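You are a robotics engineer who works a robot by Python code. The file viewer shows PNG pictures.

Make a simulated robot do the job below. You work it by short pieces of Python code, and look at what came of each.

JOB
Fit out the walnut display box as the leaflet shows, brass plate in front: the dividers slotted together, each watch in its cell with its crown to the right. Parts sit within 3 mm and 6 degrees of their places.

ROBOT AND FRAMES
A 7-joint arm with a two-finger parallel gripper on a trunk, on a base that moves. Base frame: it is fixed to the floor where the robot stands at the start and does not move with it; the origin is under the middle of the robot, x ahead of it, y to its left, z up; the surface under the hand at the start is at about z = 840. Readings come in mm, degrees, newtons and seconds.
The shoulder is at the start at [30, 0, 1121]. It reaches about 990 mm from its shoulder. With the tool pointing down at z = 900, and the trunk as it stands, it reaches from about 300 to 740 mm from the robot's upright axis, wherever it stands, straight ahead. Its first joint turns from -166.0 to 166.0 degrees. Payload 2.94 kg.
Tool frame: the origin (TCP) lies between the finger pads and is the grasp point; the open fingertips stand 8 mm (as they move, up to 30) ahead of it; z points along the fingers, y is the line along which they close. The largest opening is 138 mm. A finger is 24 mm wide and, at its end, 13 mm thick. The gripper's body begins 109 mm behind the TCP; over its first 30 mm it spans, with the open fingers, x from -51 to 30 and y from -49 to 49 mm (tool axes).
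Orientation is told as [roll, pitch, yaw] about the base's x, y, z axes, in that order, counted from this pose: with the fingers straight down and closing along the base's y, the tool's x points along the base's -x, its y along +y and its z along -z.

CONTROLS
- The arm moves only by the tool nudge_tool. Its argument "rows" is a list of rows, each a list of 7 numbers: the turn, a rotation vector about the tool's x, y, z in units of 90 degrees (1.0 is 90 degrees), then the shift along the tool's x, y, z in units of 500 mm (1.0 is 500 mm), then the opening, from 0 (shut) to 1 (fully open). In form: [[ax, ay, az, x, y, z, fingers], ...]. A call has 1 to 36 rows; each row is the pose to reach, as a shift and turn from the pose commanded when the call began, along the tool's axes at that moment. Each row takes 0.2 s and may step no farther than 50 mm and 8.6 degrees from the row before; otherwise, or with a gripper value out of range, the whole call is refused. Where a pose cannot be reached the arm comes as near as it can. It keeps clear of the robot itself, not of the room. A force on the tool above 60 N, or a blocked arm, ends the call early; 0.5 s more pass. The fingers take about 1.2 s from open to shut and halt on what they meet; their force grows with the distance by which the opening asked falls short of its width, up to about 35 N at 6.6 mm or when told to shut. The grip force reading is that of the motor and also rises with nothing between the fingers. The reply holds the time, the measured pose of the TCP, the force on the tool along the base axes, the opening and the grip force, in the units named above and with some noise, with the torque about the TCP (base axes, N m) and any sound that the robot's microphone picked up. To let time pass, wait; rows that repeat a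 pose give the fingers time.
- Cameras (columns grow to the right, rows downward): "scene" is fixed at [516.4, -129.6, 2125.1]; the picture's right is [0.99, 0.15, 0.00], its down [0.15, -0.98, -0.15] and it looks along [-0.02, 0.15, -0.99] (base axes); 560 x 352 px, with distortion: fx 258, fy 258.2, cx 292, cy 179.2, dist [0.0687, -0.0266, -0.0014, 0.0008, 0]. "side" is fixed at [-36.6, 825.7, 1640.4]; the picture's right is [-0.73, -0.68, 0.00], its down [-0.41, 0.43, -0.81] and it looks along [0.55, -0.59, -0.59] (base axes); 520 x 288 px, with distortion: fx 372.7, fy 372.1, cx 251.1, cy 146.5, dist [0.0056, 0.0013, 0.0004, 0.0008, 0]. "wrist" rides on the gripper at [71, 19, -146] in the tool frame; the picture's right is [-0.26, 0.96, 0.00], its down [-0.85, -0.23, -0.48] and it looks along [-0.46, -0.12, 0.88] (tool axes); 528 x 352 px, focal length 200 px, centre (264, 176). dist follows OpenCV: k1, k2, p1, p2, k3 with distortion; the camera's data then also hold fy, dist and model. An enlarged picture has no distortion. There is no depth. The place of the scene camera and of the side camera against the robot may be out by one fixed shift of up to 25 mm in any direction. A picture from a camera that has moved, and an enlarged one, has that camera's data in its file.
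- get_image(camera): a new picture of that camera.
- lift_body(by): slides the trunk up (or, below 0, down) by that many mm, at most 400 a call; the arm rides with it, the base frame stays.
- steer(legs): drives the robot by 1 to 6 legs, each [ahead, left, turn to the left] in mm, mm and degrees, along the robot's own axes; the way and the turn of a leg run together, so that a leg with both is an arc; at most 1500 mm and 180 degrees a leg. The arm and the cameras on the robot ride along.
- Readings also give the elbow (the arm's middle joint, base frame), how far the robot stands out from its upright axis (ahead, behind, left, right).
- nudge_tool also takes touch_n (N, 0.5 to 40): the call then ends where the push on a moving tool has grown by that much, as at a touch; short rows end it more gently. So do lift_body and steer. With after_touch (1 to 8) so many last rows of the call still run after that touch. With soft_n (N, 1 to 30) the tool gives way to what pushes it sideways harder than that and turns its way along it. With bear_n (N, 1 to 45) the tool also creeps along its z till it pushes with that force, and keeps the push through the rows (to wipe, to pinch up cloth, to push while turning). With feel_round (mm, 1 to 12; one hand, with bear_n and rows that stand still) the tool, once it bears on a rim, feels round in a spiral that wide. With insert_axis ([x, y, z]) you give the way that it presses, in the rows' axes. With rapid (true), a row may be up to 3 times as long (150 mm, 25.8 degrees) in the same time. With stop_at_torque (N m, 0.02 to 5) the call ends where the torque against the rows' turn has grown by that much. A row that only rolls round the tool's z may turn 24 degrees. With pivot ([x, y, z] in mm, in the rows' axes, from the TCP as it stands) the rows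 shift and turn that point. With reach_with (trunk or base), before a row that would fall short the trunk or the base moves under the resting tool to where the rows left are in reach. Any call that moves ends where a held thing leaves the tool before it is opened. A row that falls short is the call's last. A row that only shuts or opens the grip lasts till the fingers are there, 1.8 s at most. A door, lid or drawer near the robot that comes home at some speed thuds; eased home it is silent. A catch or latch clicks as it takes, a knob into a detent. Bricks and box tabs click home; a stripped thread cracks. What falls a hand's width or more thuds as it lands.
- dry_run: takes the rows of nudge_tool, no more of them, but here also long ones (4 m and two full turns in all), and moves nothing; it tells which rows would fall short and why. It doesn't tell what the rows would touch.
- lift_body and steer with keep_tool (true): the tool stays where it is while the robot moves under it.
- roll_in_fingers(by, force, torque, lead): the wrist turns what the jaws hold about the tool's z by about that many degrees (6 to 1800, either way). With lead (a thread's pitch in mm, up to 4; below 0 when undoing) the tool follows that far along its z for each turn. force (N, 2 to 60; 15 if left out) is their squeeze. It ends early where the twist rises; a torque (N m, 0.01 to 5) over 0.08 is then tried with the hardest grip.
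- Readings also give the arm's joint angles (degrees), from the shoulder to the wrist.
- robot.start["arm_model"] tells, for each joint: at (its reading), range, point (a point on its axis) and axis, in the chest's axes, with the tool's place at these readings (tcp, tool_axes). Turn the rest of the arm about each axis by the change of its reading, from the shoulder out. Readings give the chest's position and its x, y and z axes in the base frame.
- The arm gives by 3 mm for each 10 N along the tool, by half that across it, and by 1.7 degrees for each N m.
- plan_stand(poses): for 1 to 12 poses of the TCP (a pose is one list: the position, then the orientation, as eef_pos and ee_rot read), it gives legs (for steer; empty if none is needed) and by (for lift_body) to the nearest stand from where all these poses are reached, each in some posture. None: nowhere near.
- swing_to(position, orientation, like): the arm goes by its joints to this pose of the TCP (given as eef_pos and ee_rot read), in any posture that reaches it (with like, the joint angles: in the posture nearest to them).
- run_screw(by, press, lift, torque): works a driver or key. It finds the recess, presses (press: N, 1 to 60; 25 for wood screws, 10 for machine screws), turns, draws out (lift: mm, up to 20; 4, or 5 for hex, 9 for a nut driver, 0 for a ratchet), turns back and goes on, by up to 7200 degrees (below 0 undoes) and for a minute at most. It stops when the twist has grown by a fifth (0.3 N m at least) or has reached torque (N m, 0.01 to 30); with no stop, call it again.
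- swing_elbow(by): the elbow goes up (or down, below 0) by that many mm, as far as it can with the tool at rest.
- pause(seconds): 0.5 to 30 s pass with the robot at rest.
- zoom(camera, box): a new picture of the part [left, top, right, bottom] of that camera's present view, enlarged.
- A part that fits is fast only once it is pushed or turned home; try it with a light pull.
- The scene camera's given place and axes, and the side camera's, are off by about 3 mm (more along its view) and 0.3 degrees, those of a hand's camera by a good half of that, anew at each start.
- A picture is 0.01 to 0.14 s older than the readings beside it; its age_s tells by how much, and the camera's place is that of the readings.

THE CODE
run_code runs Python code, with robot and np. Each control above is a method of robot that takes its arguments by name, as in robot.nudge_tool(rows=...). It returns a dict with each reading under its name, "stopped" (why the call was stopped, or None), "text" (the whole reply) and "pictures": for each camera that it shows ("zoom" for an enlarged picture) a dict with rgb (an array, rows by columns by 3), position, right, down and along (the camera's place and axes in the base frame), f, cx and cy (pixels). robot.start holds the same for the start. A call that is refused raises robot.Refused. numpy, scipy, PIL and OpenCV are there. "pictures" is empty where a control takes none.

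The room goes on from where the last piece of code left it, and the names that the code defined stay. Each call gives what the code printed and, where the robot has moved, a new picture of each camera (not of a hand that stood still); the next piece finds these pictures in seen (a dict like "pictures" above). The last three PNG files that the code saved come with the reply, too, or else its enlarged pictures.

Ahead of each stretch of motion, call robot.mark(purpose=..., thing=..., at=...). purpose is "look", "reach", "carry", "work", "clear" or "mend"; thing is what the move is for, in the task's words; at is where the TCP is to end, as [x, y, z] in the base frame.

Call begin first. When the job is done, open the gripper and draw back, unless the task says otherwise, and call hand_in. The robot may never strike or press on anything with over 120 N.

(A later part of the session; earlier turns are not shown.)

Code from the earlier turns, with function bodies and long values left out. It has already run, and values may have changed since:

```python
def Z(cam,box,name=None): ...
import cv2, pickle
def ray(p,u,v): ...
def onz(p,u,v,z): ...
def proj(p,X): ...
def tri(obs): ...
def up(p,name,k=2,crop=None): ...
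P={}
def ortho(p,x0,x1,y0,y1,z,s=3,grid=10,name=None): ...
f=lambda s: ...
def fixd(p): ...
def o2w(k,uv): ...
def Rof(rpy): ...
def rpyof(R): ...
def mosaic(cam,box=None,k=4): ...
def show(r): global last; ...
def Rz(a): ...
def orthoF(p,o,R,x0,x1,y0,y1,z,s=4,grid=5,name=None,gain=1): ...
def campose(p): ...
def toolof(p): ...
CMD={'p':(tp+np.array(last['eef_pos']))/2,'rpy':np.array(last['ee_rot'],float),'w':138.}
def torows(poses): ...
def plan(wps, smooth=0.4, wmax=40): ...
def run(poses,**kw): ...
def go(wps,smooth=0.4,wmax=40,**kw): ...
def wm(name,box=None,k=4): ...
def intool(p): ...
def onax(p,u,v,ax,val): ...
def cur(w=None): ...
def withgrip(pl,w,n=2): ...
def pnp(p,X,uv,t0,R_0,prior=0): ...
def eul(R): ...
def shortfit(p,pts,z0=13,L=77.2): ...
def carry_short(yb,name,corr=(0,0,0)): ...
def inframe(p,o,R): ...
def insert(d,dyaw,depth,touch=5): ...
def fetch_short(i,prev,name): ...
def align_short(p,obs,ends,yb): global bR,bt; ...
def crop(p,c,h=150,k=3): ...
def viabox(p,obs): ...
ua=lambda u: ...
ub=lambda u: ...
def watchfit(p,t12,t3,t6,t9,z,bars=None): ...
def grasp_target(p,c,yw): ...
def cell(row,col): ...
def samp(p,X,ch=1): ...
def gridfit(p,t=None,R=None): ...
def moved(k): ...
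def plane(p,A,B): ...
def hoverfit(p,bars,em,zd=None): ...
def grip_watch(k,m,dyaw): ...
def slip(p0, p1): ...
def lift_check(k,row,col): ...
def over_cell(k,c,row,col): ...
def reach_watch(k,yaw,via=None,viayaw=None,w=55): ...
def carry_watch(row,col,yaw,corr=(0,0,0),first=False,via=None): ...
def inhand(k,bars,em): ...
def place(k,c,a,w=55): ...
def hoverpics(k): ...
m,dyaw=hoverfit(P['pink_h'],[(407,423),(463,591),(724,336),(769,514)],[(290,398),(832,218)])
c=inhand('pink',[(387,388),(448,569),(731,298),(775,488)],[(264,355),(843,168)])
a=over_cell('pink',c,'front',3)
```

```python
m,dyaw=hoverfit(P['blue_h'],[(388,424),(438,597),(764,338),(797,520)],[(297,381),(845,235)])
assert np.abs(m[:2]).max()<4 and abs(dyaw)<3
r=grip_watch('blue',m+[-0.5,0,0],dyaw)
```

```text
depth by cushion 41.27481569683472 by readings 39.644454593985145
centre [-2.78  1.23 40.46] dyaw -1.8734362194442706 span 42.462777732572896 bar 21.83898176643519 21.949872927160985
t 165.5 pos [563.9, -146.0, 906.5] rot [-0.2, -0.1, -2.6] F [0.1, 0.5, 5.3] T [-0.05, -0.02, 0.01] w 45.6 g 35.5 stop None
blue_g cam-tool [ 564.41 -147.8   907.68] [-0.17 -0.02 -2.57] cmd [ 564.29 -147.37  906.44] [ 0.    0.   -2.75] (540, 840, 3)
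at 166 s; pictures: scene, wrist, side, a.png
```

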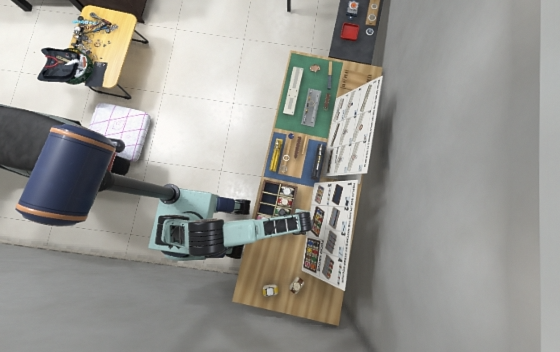

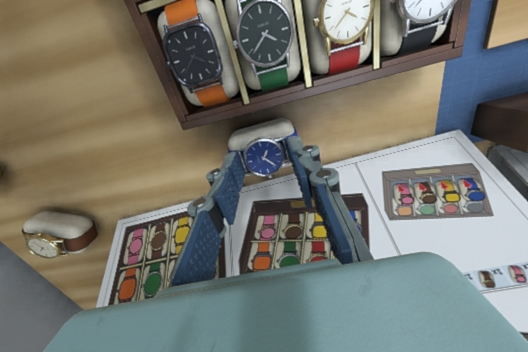

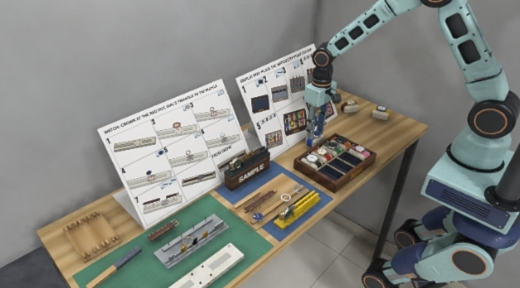

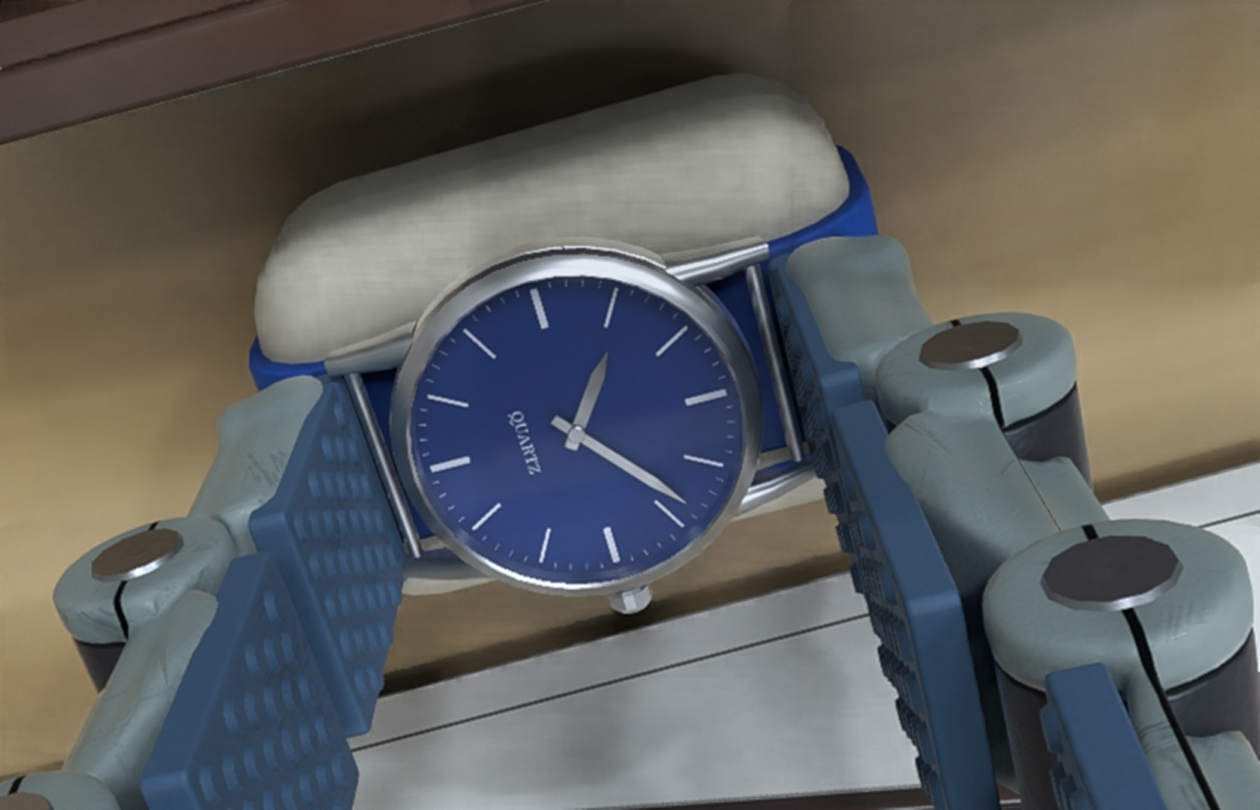

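```python
c=inhand('blue',[(352,374),(417,556),(752,266),(797,460)],[(256,336),(837,144)])
assert lift_check('blue','front',0)<=2
r=carry_watch('front',0,-93.6,corr=[0.4,-1.2,0])
a=over_cell('blue',c,'front',0)
```

```text
depth by cushion 23.555153598693675 by readings 23.141501963063728
centre [ 0.61  0.06 23.43] dyaw 0.5370838329505243 span 41.92217436221882 bar 21.717681565820815 21.815796916965883
t 166.6 pos [565.0, -146.8, 916.9] rot [-0.2, 0.0, -2.6] F [0.0, 0.2, -0.4] T [-0.01, -0.01, -0.01] w 45.6 g 35.0 stop None
blue_l cam-tool [ 563.35 -148.22  916.59] [-0.24  0.15 -2.62] cmd [ 564.29 -147.37  918.44] [ 0.    0.   -2.75] (540, 840, 3)
slip px [0. 0. 1. 0. 0. 1. 0. 0. 1. 0. 0. 1.]
t 170.8 pos [406.3, -10.9, 954.3] rot [-0.1, 0.1, -93.5] F [-0.2, 0.2, 0.7] T [-0.04, 0.0, -0.02] w 45.6 g 34.7 stop None
blue_o cam-tool [406.03 -11.59 951.73] [ -0.22   0.2  -93.46] cmd [407.7  -11.14 954.  ] [  0.    0.  -93.6] (1250, 1900, 3)
grid [439.29 -90.94 879.03] [ 0.08 -0.04 -3.43] n 61 long 19 ends 5 rms 0.14
bottom [-38.14  78.06   4.39] rel [ -0.26   0.12 -90.03] corr [ 0.08 -0.03] -0.07232772852866845
slip px [0.   0.   0.92 0.   0.   0.82 0.   0.   0.97 0.   0.   0.87]
at 171 s; pictures: scene, wrist, side, c.png, a.png, b.png
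```

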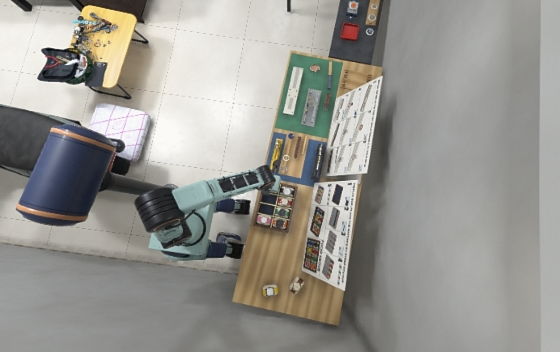

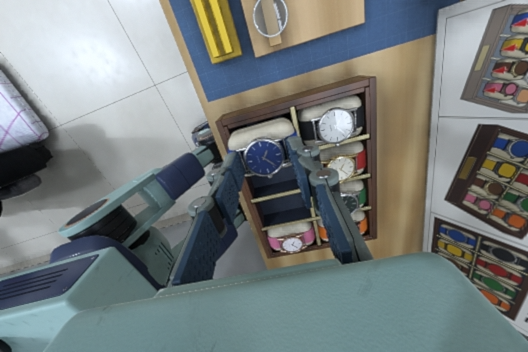

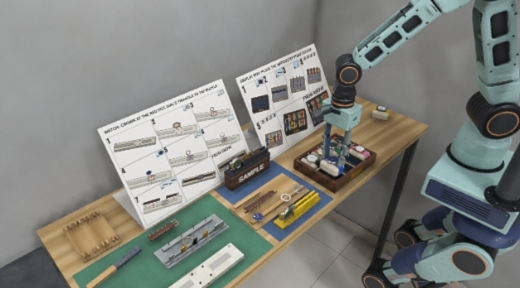

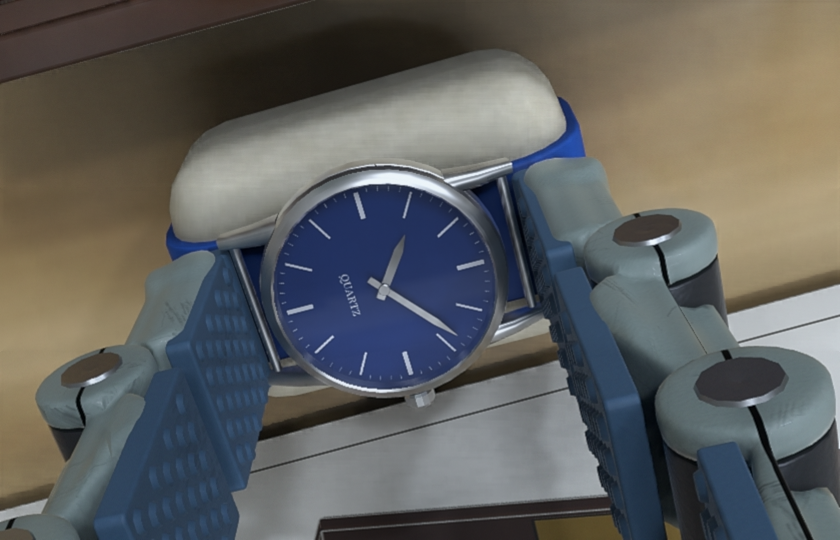

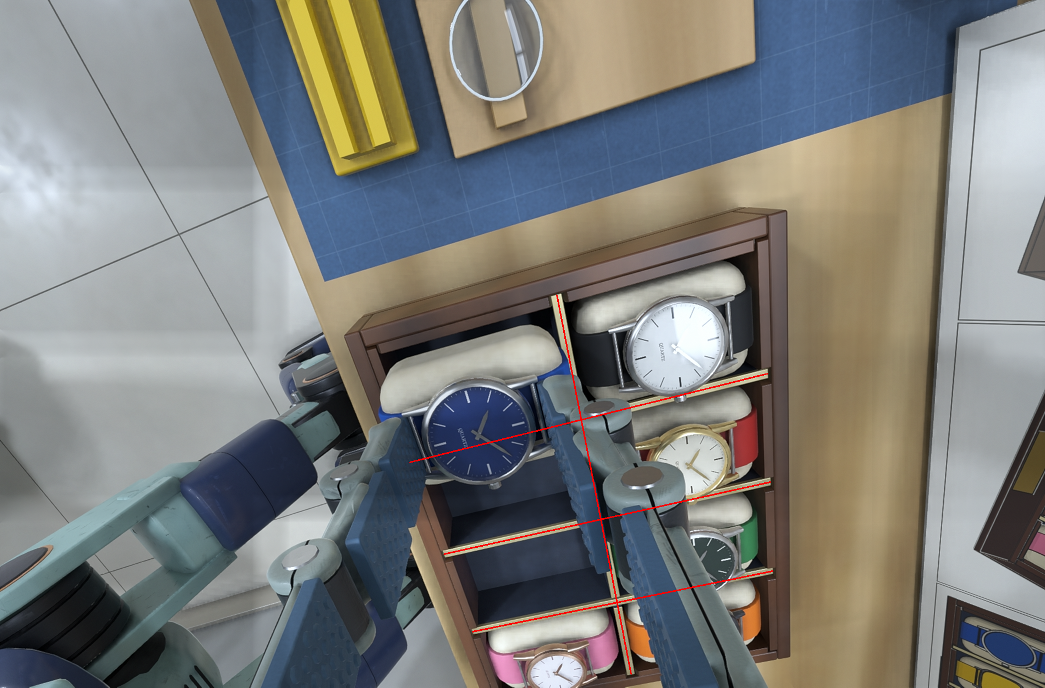

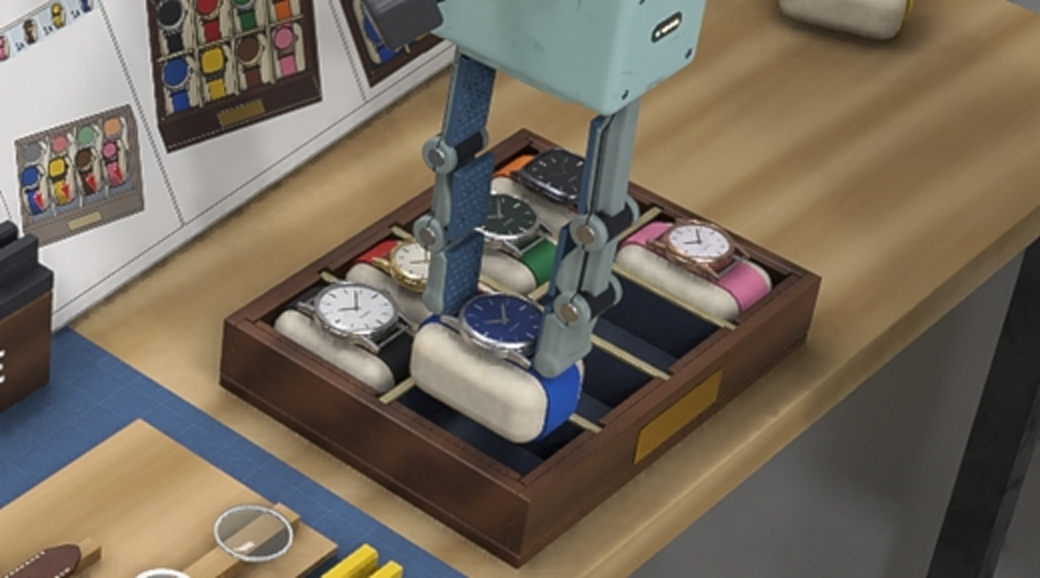

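```python
place('blue',c,(a[0]+[0.1,0],a[1]-0.2,a[2]),w=55)
assert not moved('yellow')
r=reach_watch('yellow',-73.8,w=55)
hoverpics('yellow')
```

```text
t 173.6 pos [407.0, -8.5, 915.5] rot [-0.3, 0.0, -93.9] F [0.0, 0.4, -0.6] T [-0.02, -0.01, 0.04] w 45.6 g 34.9 stop None
went down 37.88662250389041 of 35.38662250389045 cam [407.28 -11.86 916.07] cmd [407.88 -11.19 916.11]
blue_p cam-tool [407.28 -11.86 916.07] [ -0.25   0.02 -93.89] cmd [407.88 -11.19 916.11] [  0.     0.   -93.87] (750, 1140, 3)
grid [440.31 -91.25 881.04] [ 0.09 -0.05 -3.29] n 61 long 16 ends 4 rms 0.46
dial in box [-37.56  77.99  11.5 ]
t 174.1 pos [407.1, -8.4, 915.4] rot [-0.3, 0.0, -93.9] F [-0.8, 0.1, -0.7] T [0.02, -0.01, 0.01] w 55.0 g 0.1 stop None
yellow match 0.98 shift 0 0
t 177.9 pos [477.5, -471.0, 923.7] rot [0.0, -0.2, -73.7] F [-0.1, -0.1, -0.4] T [0.0, 0.0, -0.01] w 55.0 g 0.2 stop None
yellow_h cam-tool [ 476.69 -471.76  923.15] [ -0.08  -0.18 -73.65] cmd [ 476.61 -472.04  924.  ] [  0.    0.  -73.8] (540, 840, 3)
at 178 s; pictures: scene, wrist, side, a.png, b.png
```

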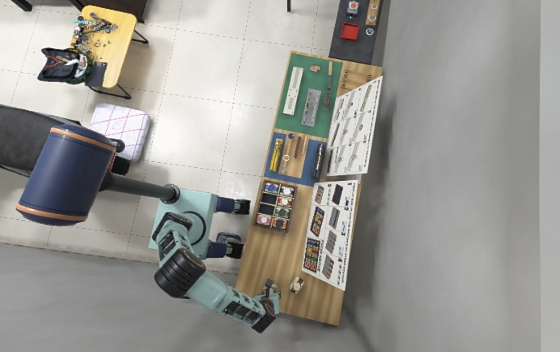

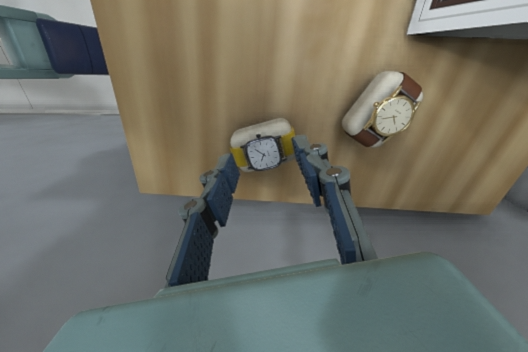

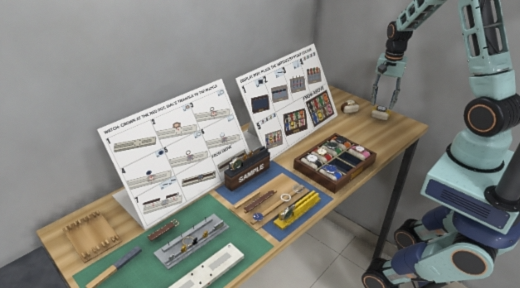

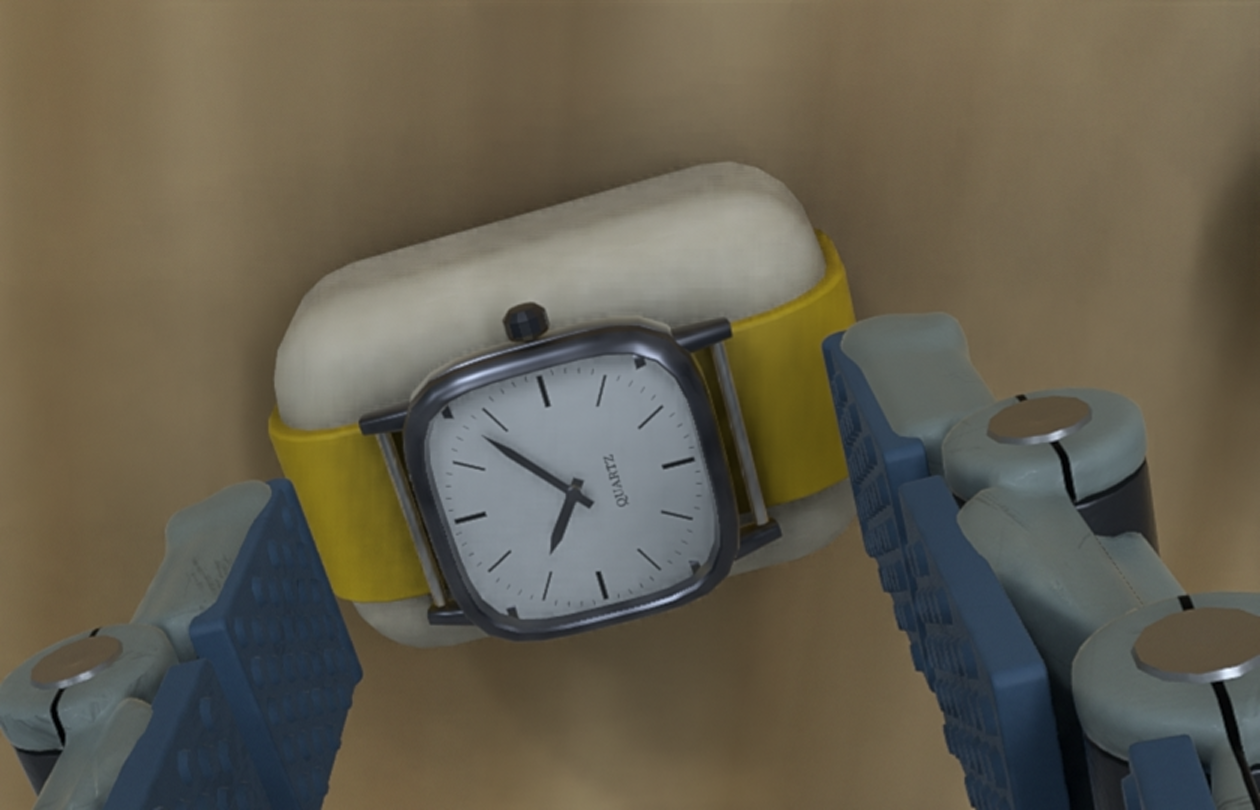

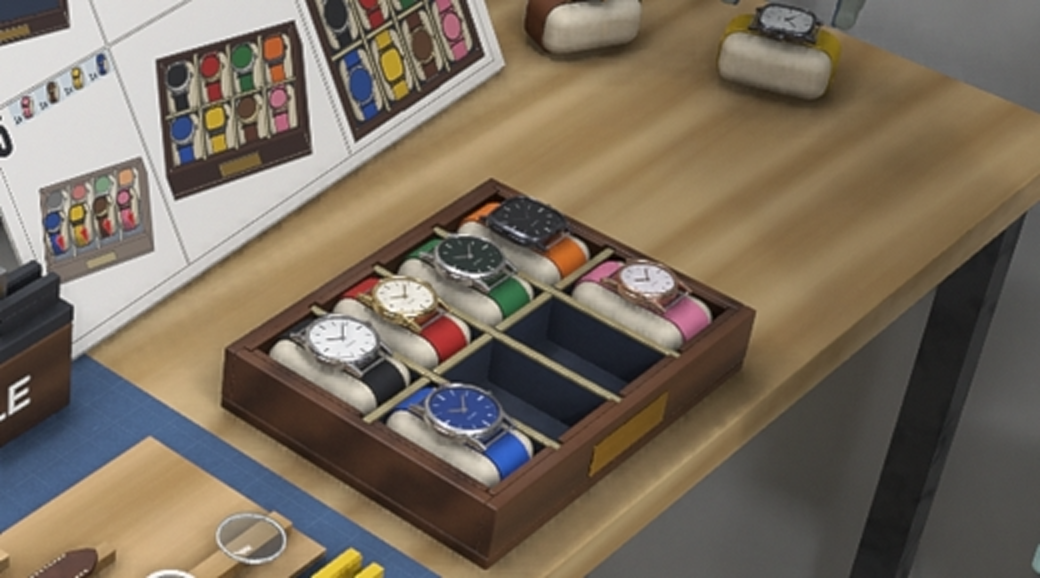

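```python
m,dyaw=hoverfit(P['yellow_h'],[(384,434),(441,605),(717,343),(762,523)],[(276,404),(816,229)])
assert np.abs(m[:2]).max()<4.5 and abs(dyaw)<3
r=grip_watch('yellow',m+[0.3,0,-0.5],dyaw)
```

```text
depth by cushion 39.91830572813733 by readings 39.47273946497303
centre [-2.64 -1.13 39.7 ] dyaw 0.5882663612516347 span 38.177871592237686 bar 21.810918115010367 21.94843336831729
t 180.2 pos [473.7, -473.3, 908.3] rot [-0.1, 0.0, -73.2] F [0.2, 0.9, 3.7] T [0.02, 0.05, -0.02] w 41.6 g 34.4 stop None
yellow_g cam-tool [ 476.15 -473.8   906.97] [  0.01   0.02 -73.12] cmd [ 475.74 -473.79  907.7 ] [  0.     0.   -73.39] (540, 840, 3)
at 180 s; pictures: scene, wrist, side, a.png
```

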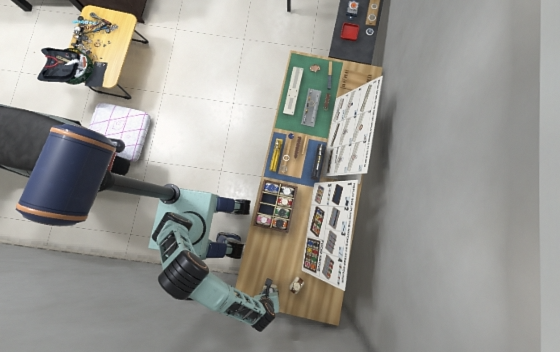

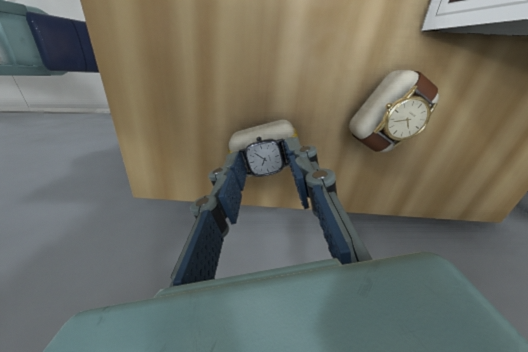

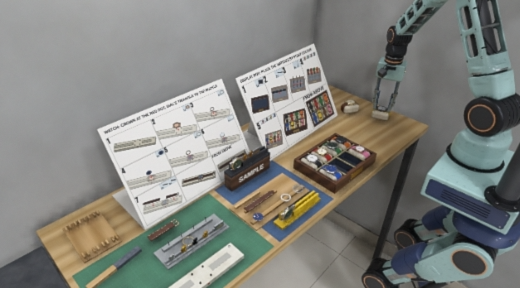

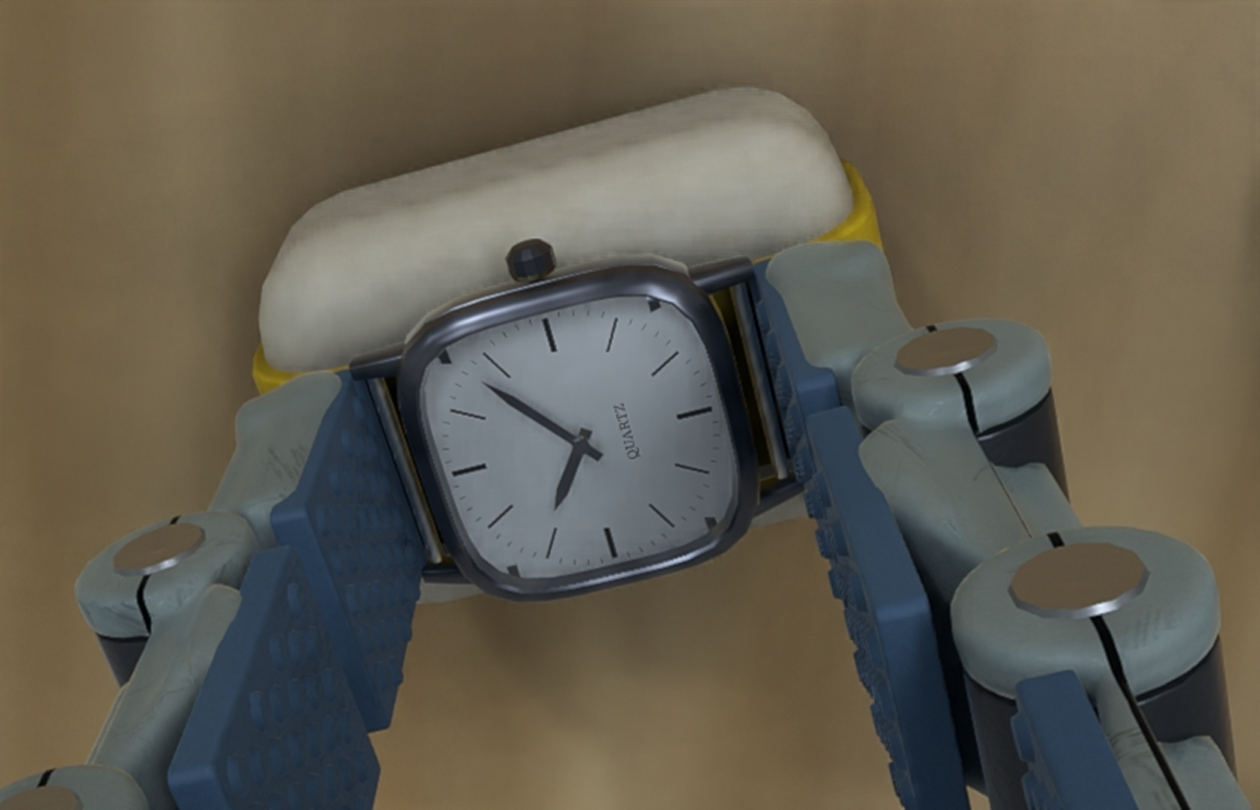

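```python
c=inhand('yellow',[(376,379),(437,561),(739,285),(783,477)],[(260,343),(842,158)])
assert lift_check('yellow','front',1)<=2
r=carry_watch('front',1,86.5,corr=[0.8,0.8,0])
a=over_cell('yellow',c,'front',1)
```

```text
depth by cushion 23.45506634592341 by readings 23.68550473210787
centre [-0.79  0.2  23.52] dyaw -0.011277010280999379 span 38.13919664392031 bar 21.71238436749878 21.782890275928644
t 181.1 pos [474.5, -473.5, 918.8] rot [-0.1, -0.1, -73.2] F [0.6, 0.3, -0.2] T [0.04, -0.02, 0.02] w 41.6 g 34.4 stop None
yellow_l cam-tool [ 475.   -474.66  917.55] [  0.05   0.02 -73.23] cmd [ 475.74 -473.79  919.7 ] [  0.     0.   -73.39] (540, 840, 3)
slip px [0.   0.   0.99 0.   0.   1.   0.   0.   1.   0.   0.   1.  ]
t 187.1 pos [405.1, -63.4, 953.8] rot [0.0, -0.2, 86.5] F [-0.2, 0.4, -1.2] T [0.01, -0.01, -0.02] w 41.6 g 34.3 stop None
yellow_o cam-tool [404.05 -62.97 952.16] [-0.07 -0.19 86.38] cmd [405.3  -62.27 954.  ] [ 0.   0.  86.5] (1250, 1900, 3)
grid [439.1  -88.89 878.99] [-0.   -0.13 -3.48] n 109 long 31 ends 5 rms 0.15
bottom [-36.66  24.77   4.93] rel [ 0.06 -0.19 89.85] corr [-1.35  1.28] 0.04530451689586243
slip px [-1.   -2.    0.83  0.   -2.    0.86  0.   -2.    0.9  -1.   -3.    0.62]
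at 187 s; pictures: scene, wrist, side, c.png, a.png, b.png
```

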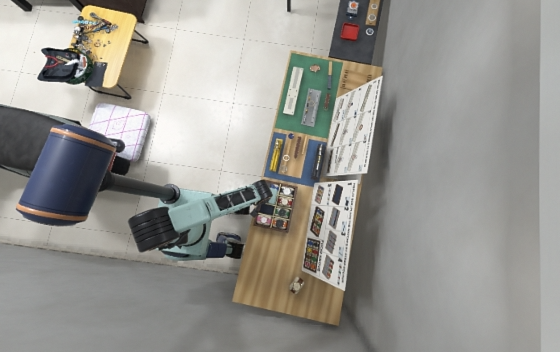

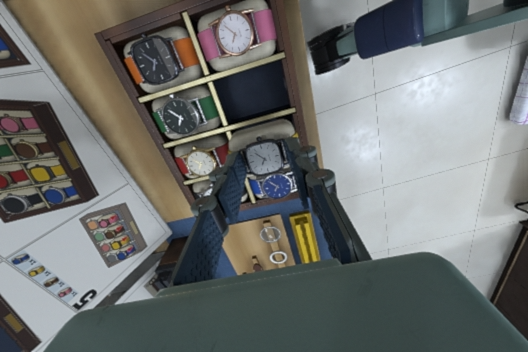

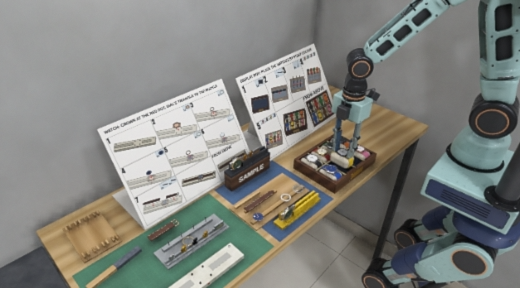

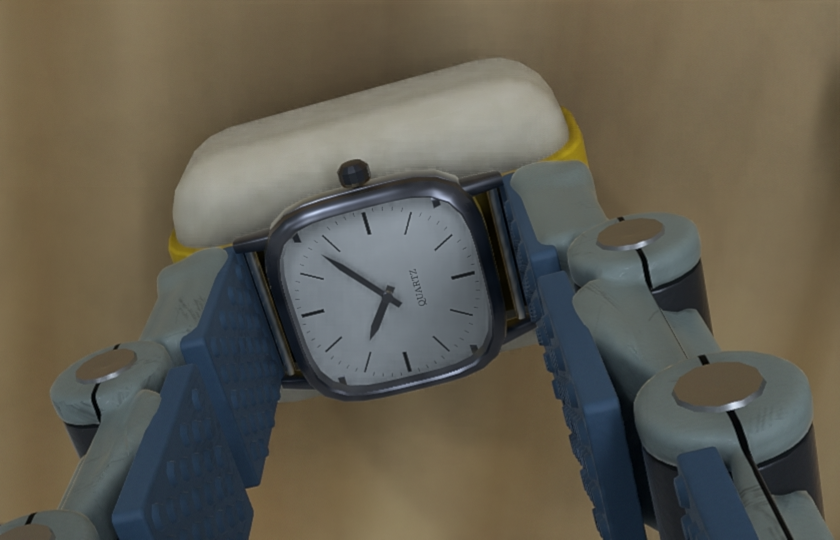

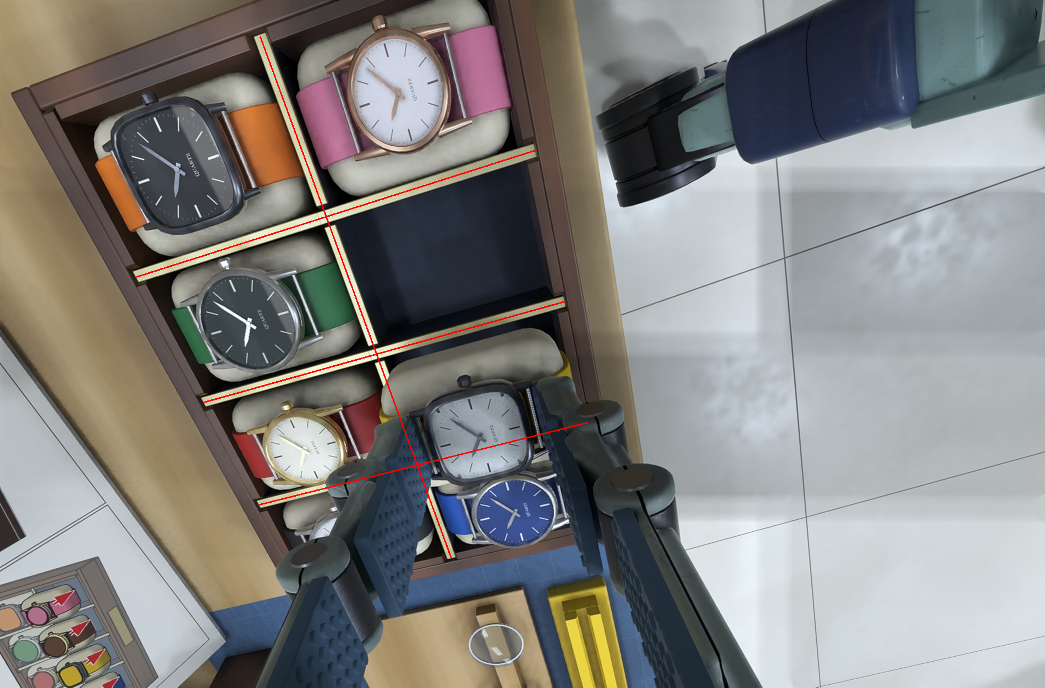

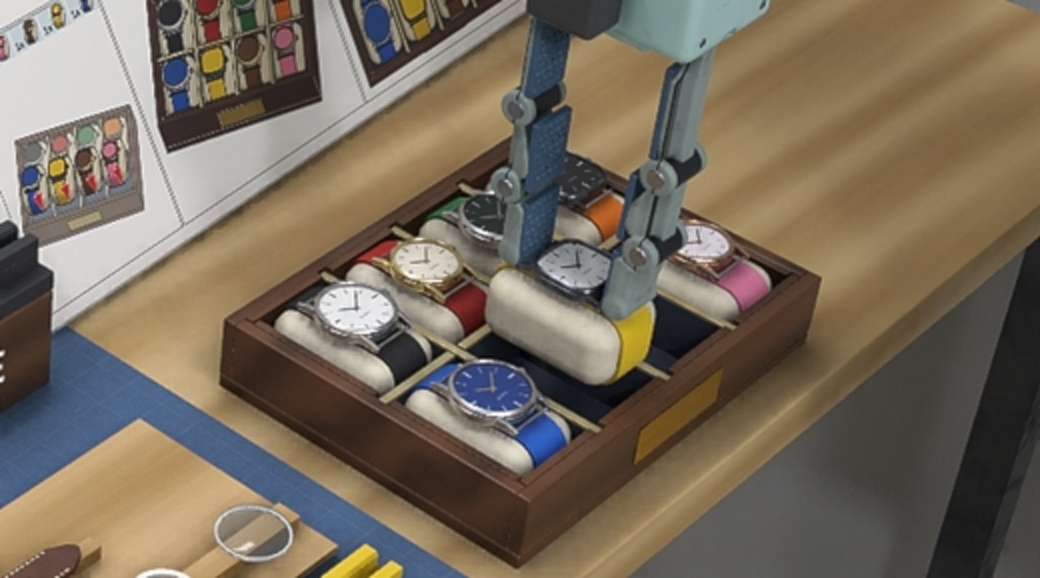

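```python
place('yellow',c+[0,0,0.7],(a[0]+[0.35,0],a[1],a[2]-0.7),w=53)
assert not moved('brown')
r=reach_watch('brown',-29.5,w=53)
hoverpics('brown')
```

```text
t 189.9 pos [403.7, -60.9, 915.2] rot [0.0, -0.2, 86.5] F [-0.7, 0.6, 0.0] T [0.01, 0.03, -0.03] w 41.6 g 35.1 stop None
went down 37.73415814436714 of 35.234158144367164 cam [403.95 -62.65 915.17] cmd [404.37 -60.93 916.27]
yellow_p cam-tool [403.95 -62.65 915.17] [-0.1  -0.11 86.43] cmd [404.37 -60.93 916.27] [ 0.    0.   86.55] (750, 1140, 3)
grid [440.17 -90.34 879.55] [ 0.03 -0.19 -3.49] n 123 long 33 ends 5 rms 0.14
dial in box [-37.96  26.27  11.51]
t 190.5 pos [403.6, -61.0, 915.1] rot [0.0, -0.2, 86.5] F [-0.1, -0.3, 0.0] T [0.02, 0.02, 0.01] w 53.4 g 0.1 stop None
brown match 0.98 shift 0 0
t 195.3 pos [591.2, -433.1, 921.8] rot [-0.2, 0.1, -29.3] F [0.3, 0.0, 0.8] T [0.01, 0.01, 0.03] w 53.4 g 0.1 stop None
brown_h cam-tool [ 592.25 -434.35  920.97] [ -0.04   0.2  -29.39] cmd [ 592.95 -433.97  924.  ] [  0.    0.  -29.5] (540, 840, 3)
at 195 s; pictures: scene, wrist, side, a.png, b.png
```

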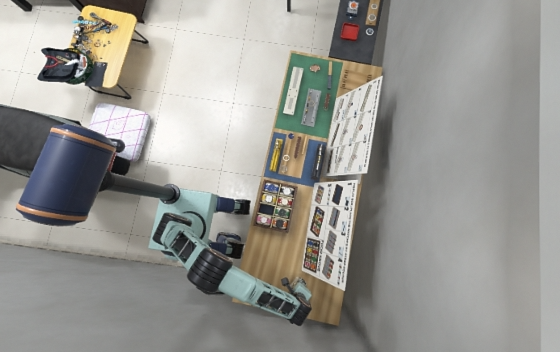

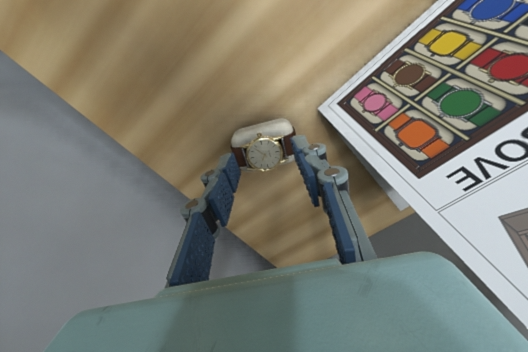

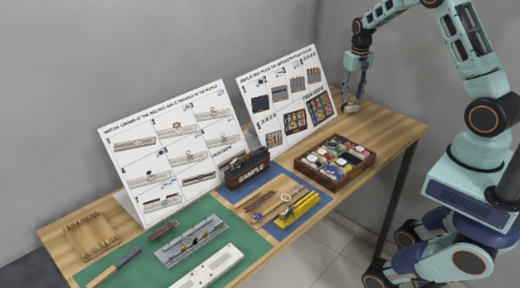

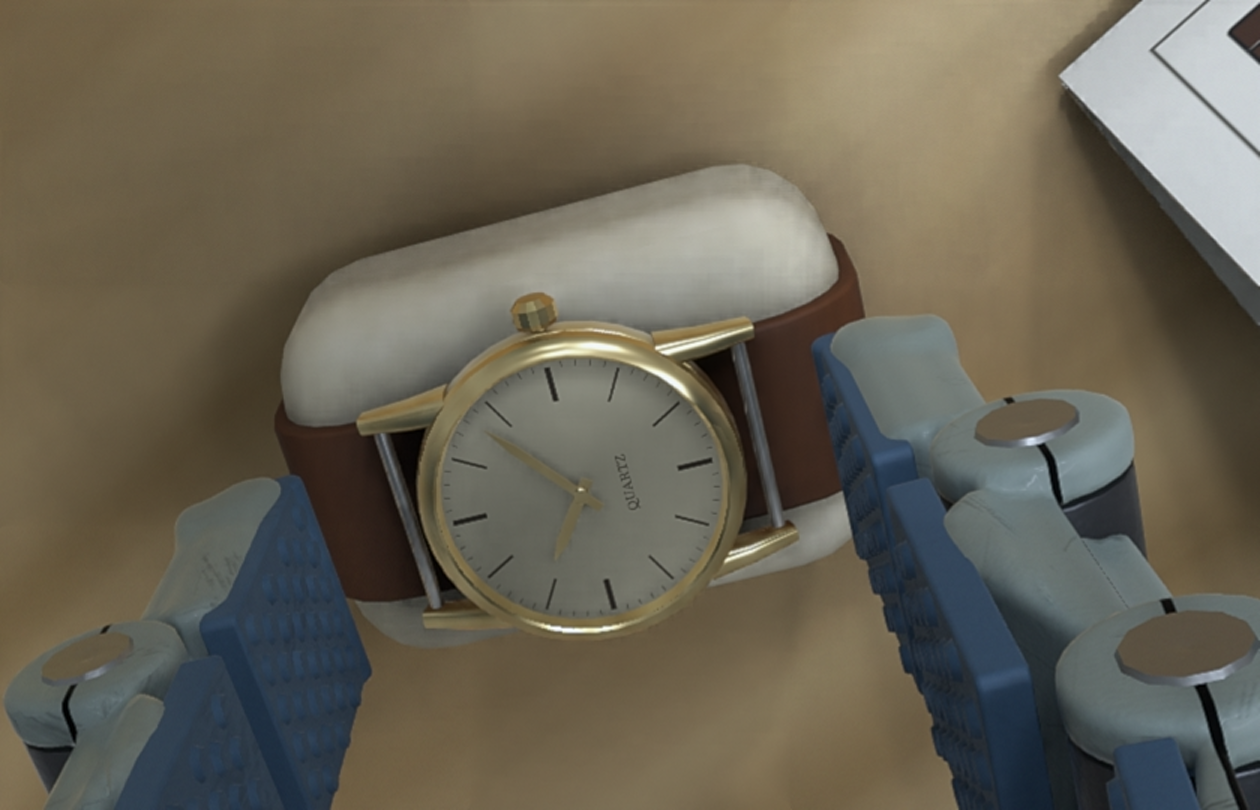

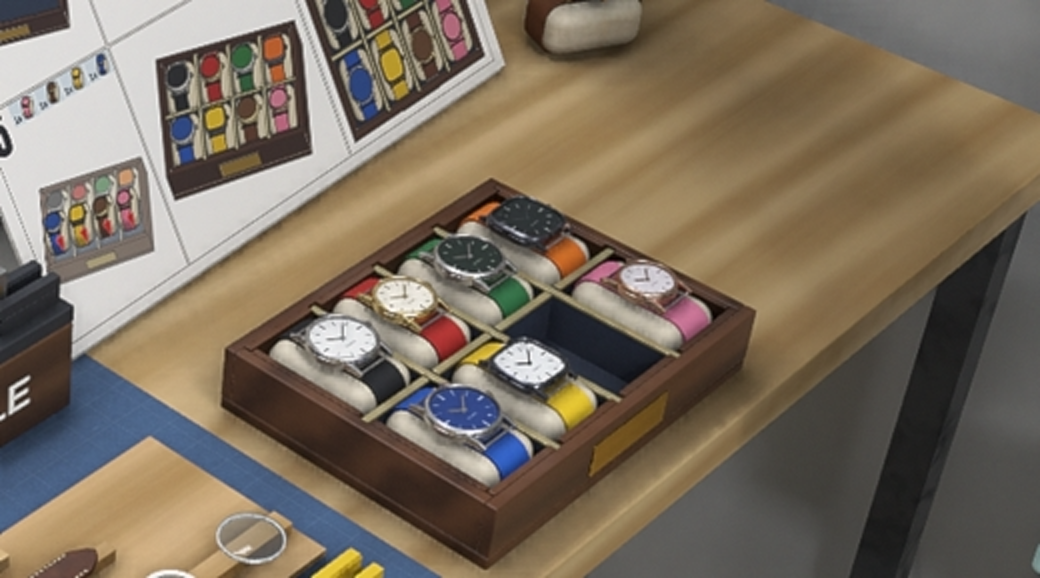

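```python
m,dyaw=hoverfit(P['brown_h'],[(380,433),(436,607),(738,344),(779,526)],[(282,403),(828,232)])
assert np.abs(m[:2]).max()<4.5 and abs(dyaw)<3
r=grip_watch('brown',m+[0.2,0,0],dyaw)
```

```text
depth by cushion 38.36104559384303 by readings 37.436485461888495
centre [-2.29 -0.21 37.9 ] dyaw -0.651994023641189 span 40.2866763073963 bar 21.926574532602892 21.9042808607252
t 197.6 pos [592.2, -434.5, 908.5] rot [-0.1, 0.2, -30.2] F [1.0, 0.6, 0.1] T [0.02, 0.0, 0.0] w 43.7 g 35.1 stop None
brown_g cam-tool [ 591.6  -435.3   907.94] [ -0.14   0.25 -30.18] cmd [ 593.78 -434.91  909.  ] [  0.     0.   -30.33] (540, 840, 3)
at 198 s; pictures: scene, wrist, side, a.png
```

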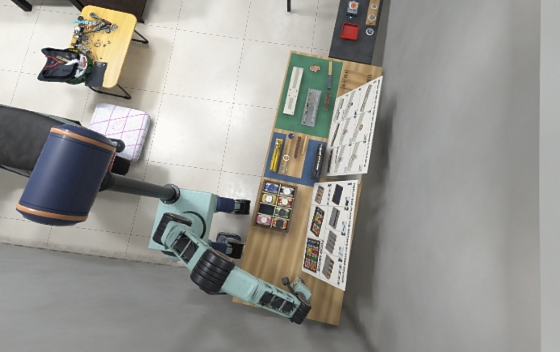

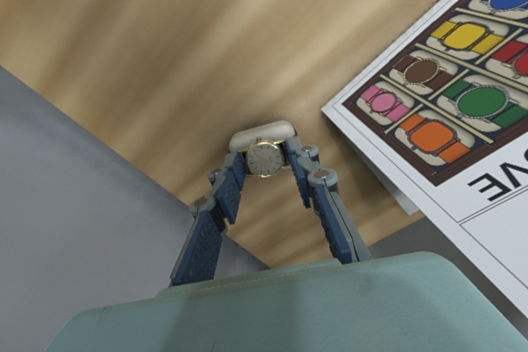

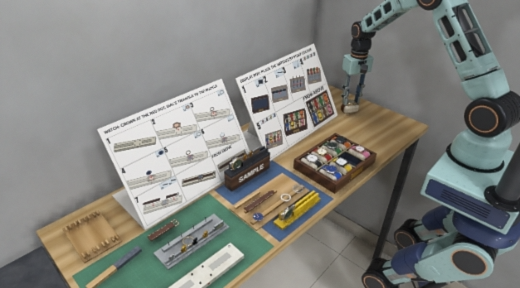

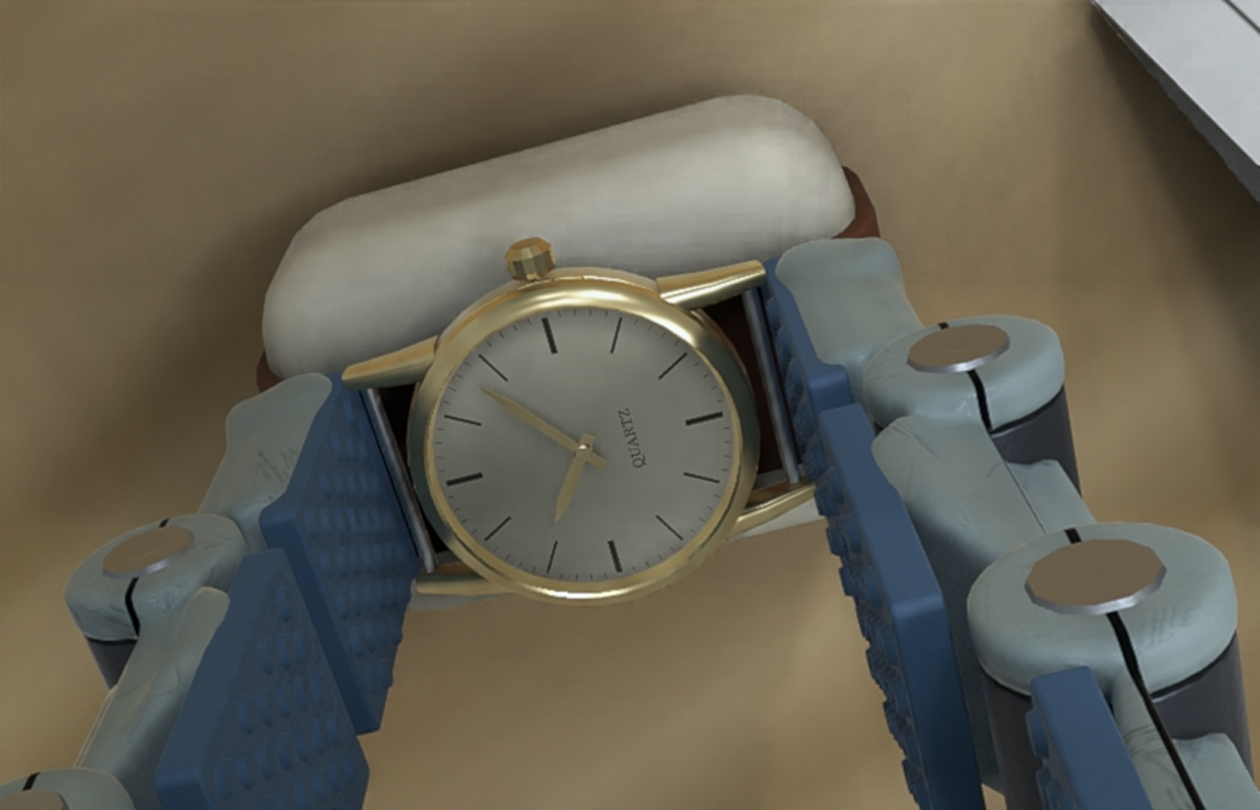

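```python
c=inhand('brown',[(369,389),(430,570),(751,290),(794,482)],[(264,351),(843,165)])
assert lift_check('brown','front',2)<=2
r=carry_watch('front',2,86.55,corr=[0.3,1.0,0])
a=over_cell('brown',c,'front',2)
```

```text
depth by cushion 23.862922306132003 by readings 24.270001853645862
centre [-1.83  0.13 23.99] dyaw -0.0033590996072065758 span 40.31572903368981 bar 21.764785814713267 21.891323771255728
t 198.5 pos [593.1, -434.0, 919.2] rot [-0.1, 0.2, -30.2] F [-0.5, -0.2, -0.1] T [-0.02, 0.03, 0.0] w 43.7 g 35.2 stop None
brown_l cam-tool [ 591.82 -434.63  918.3 ] [ -0.19   0.13 -30.25] cmd [ 593.78 -434.91  921.  ] [  0.     0.   -30.33] (540, 840, 3)
slip px [0.   0.   1.   0.   0.   1.   0.   0.   0.99 0.   0.   0.99]
t 203.4 pos [400.7, -112.4, 954.1] rot [0.4, 0.1, 86.4] F [-0.7, -0.2, -0.4] T [0.02, 0.0, 0.01] w 43.7 g 34.2 stop None
brown_o cam-tool [ 401.62 -114.51  952.35] [ 0.41  0.18 86.43] cmd [ 401.67 -113.98  954.  ] [ 0.    0.   86.55] (1250, 1900, 3)
grid [439.96 -90.48 879.8 ] [-0.03 -0.15 -3.49] n 85 long 31 ends 3 rms 0.11
bottom [-37.41 -24.69   3.85] rel [ 0.55  0.15 89.93] corr [-0.73 -1.35] -0.02561842237877557
slip px [ 0.    0.    0.9   0.   -1.    0.85  0.    0.    0.7   0.    0.    0.52]
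at 203 s; pictures: scene, wrist, side, c.png, a.png, b.png
```

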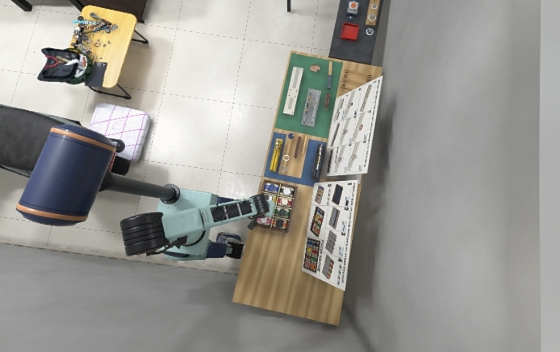

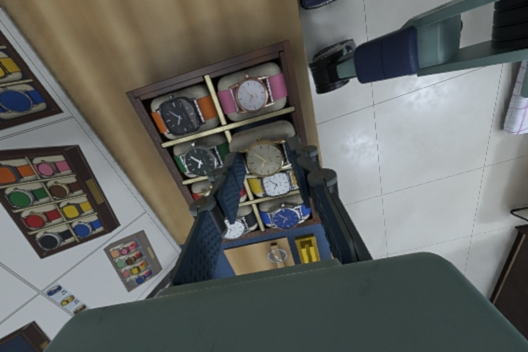

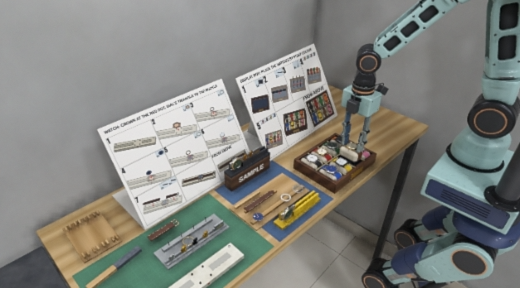

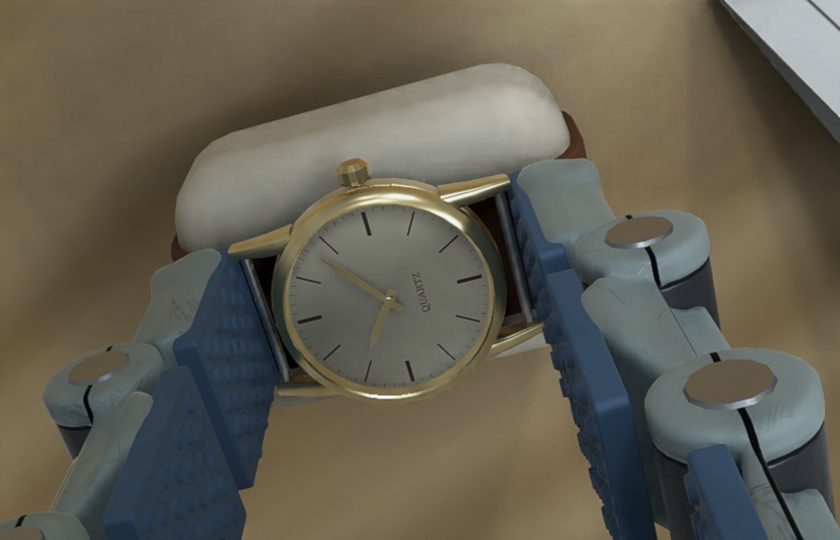

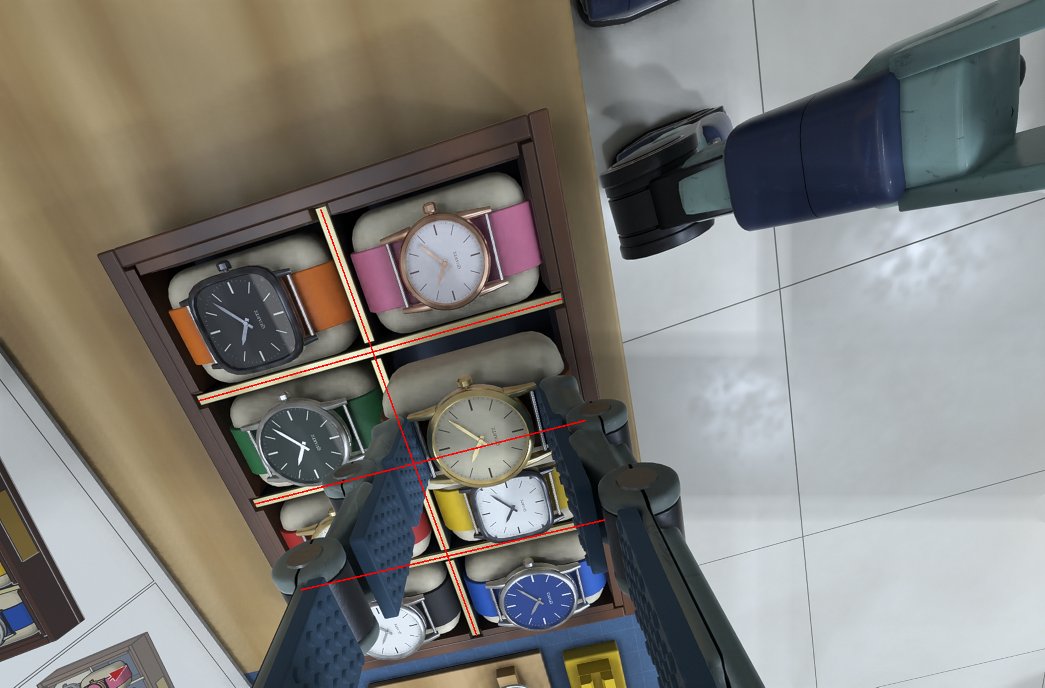

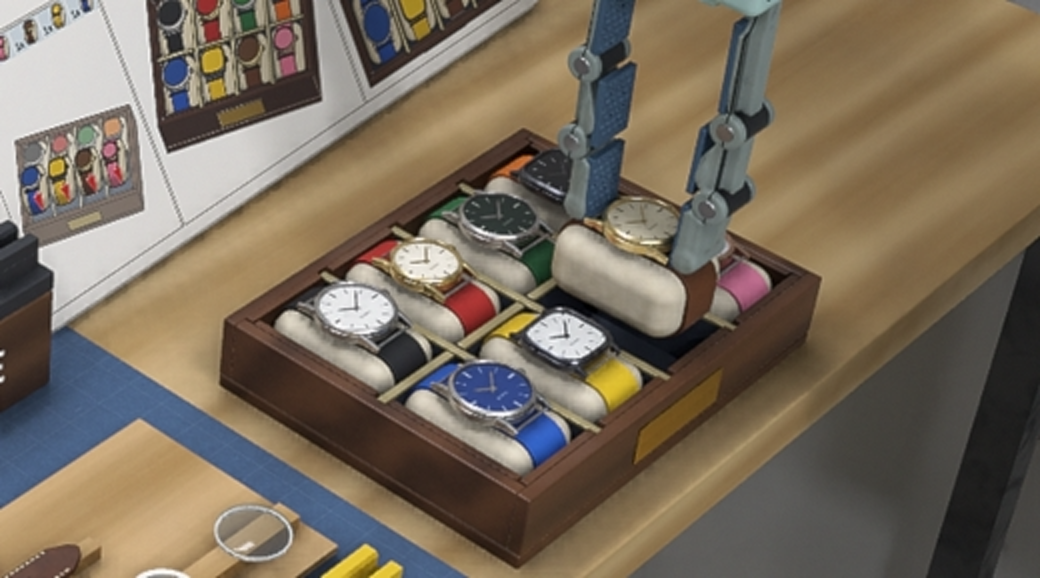

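```python
place('brown',c,(a[0]+[0.2,0.1],a[1],a[2]),w=54)
robot.mark(purpose='clear',thing='display box',at=[410,-280,1080])
p0=CMD['p'].copy()
pl=plan([([p0[0],p0[1],945],None,None,70),([p0[0]+2,p0[1]-15,985],None,70,150),([410,-280,1080],None,138,180)])
tx=robot.dry_run(rows=torows(pl))['text'];assert tx=='every row is in reach',tx
r=run(pl)
P['f_sc']=fixd(Z('scene',[228,176,322,235]));t,R=gridfit(P['f_sc'])
im=orthoF(P['f_sc'],t,R,-95,95,-125,125,12.3,5,5)
for x in(-38,38):
    for y in(-78,-26,26,78): cv2.circle(im,(int((125-y)*5),int((95-x)*5)),15,(255,0,0),1)
up(im,'a.png',1)
P['f_si']=Z('side',[290,130,380,195]);up(P['f_si'],'b.png',2.5)
```

```text
t 206.3 pos [402.0, -113.7, 915.5] rot [-0.1, 0.0, 86.4] F [0.2, -0.1, -0.6] T [-0.02, 0.0, -0.02] w 43.7 g 34.9 stop None
went down 37.347318671587914 of 34.84731867158796 cam [ 400.39 -116.07  915.58] cmd [ 401.06 -115.19  916.65]
brown_p cam-tool [ 400.39 -116.07  915.58] [-0.01  0.02 86.45] cmd [ 401.06 -115.19  916.65] [ 0.    0.   86.52] (750, 1140, 3)
grid [439.13 -90.52 879.91] [ 0.01 -0.12 -3.51] n 96 long 33 ends 3 rms 0.23
dial in box [-37.21 -26.05  11.77]
t 206.9 pos [401.9, -113.7, 915.5] rot [-0.1, 0.0, 86.4] F [-0.3, -0.3, -0.5] T [0.0, 0.02, 0.06] w 54.7 g 0.1 stop None
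t 210.8 pos [407.9, -280.6, 1080.3] rot [0.0, -0.2, 86.6] F [-0.3, 0.0, -0.1] T [0.01, 0.0, -0.02] w 137.3 g 0.0 stop None
grid [440.24 -89.57 878.13] [-0.02  0.01 -3.53] n 133 long 37 ends 6 rms 0.18
at 211 s; pictures: scene, wrist, side, a.png, b.png
```

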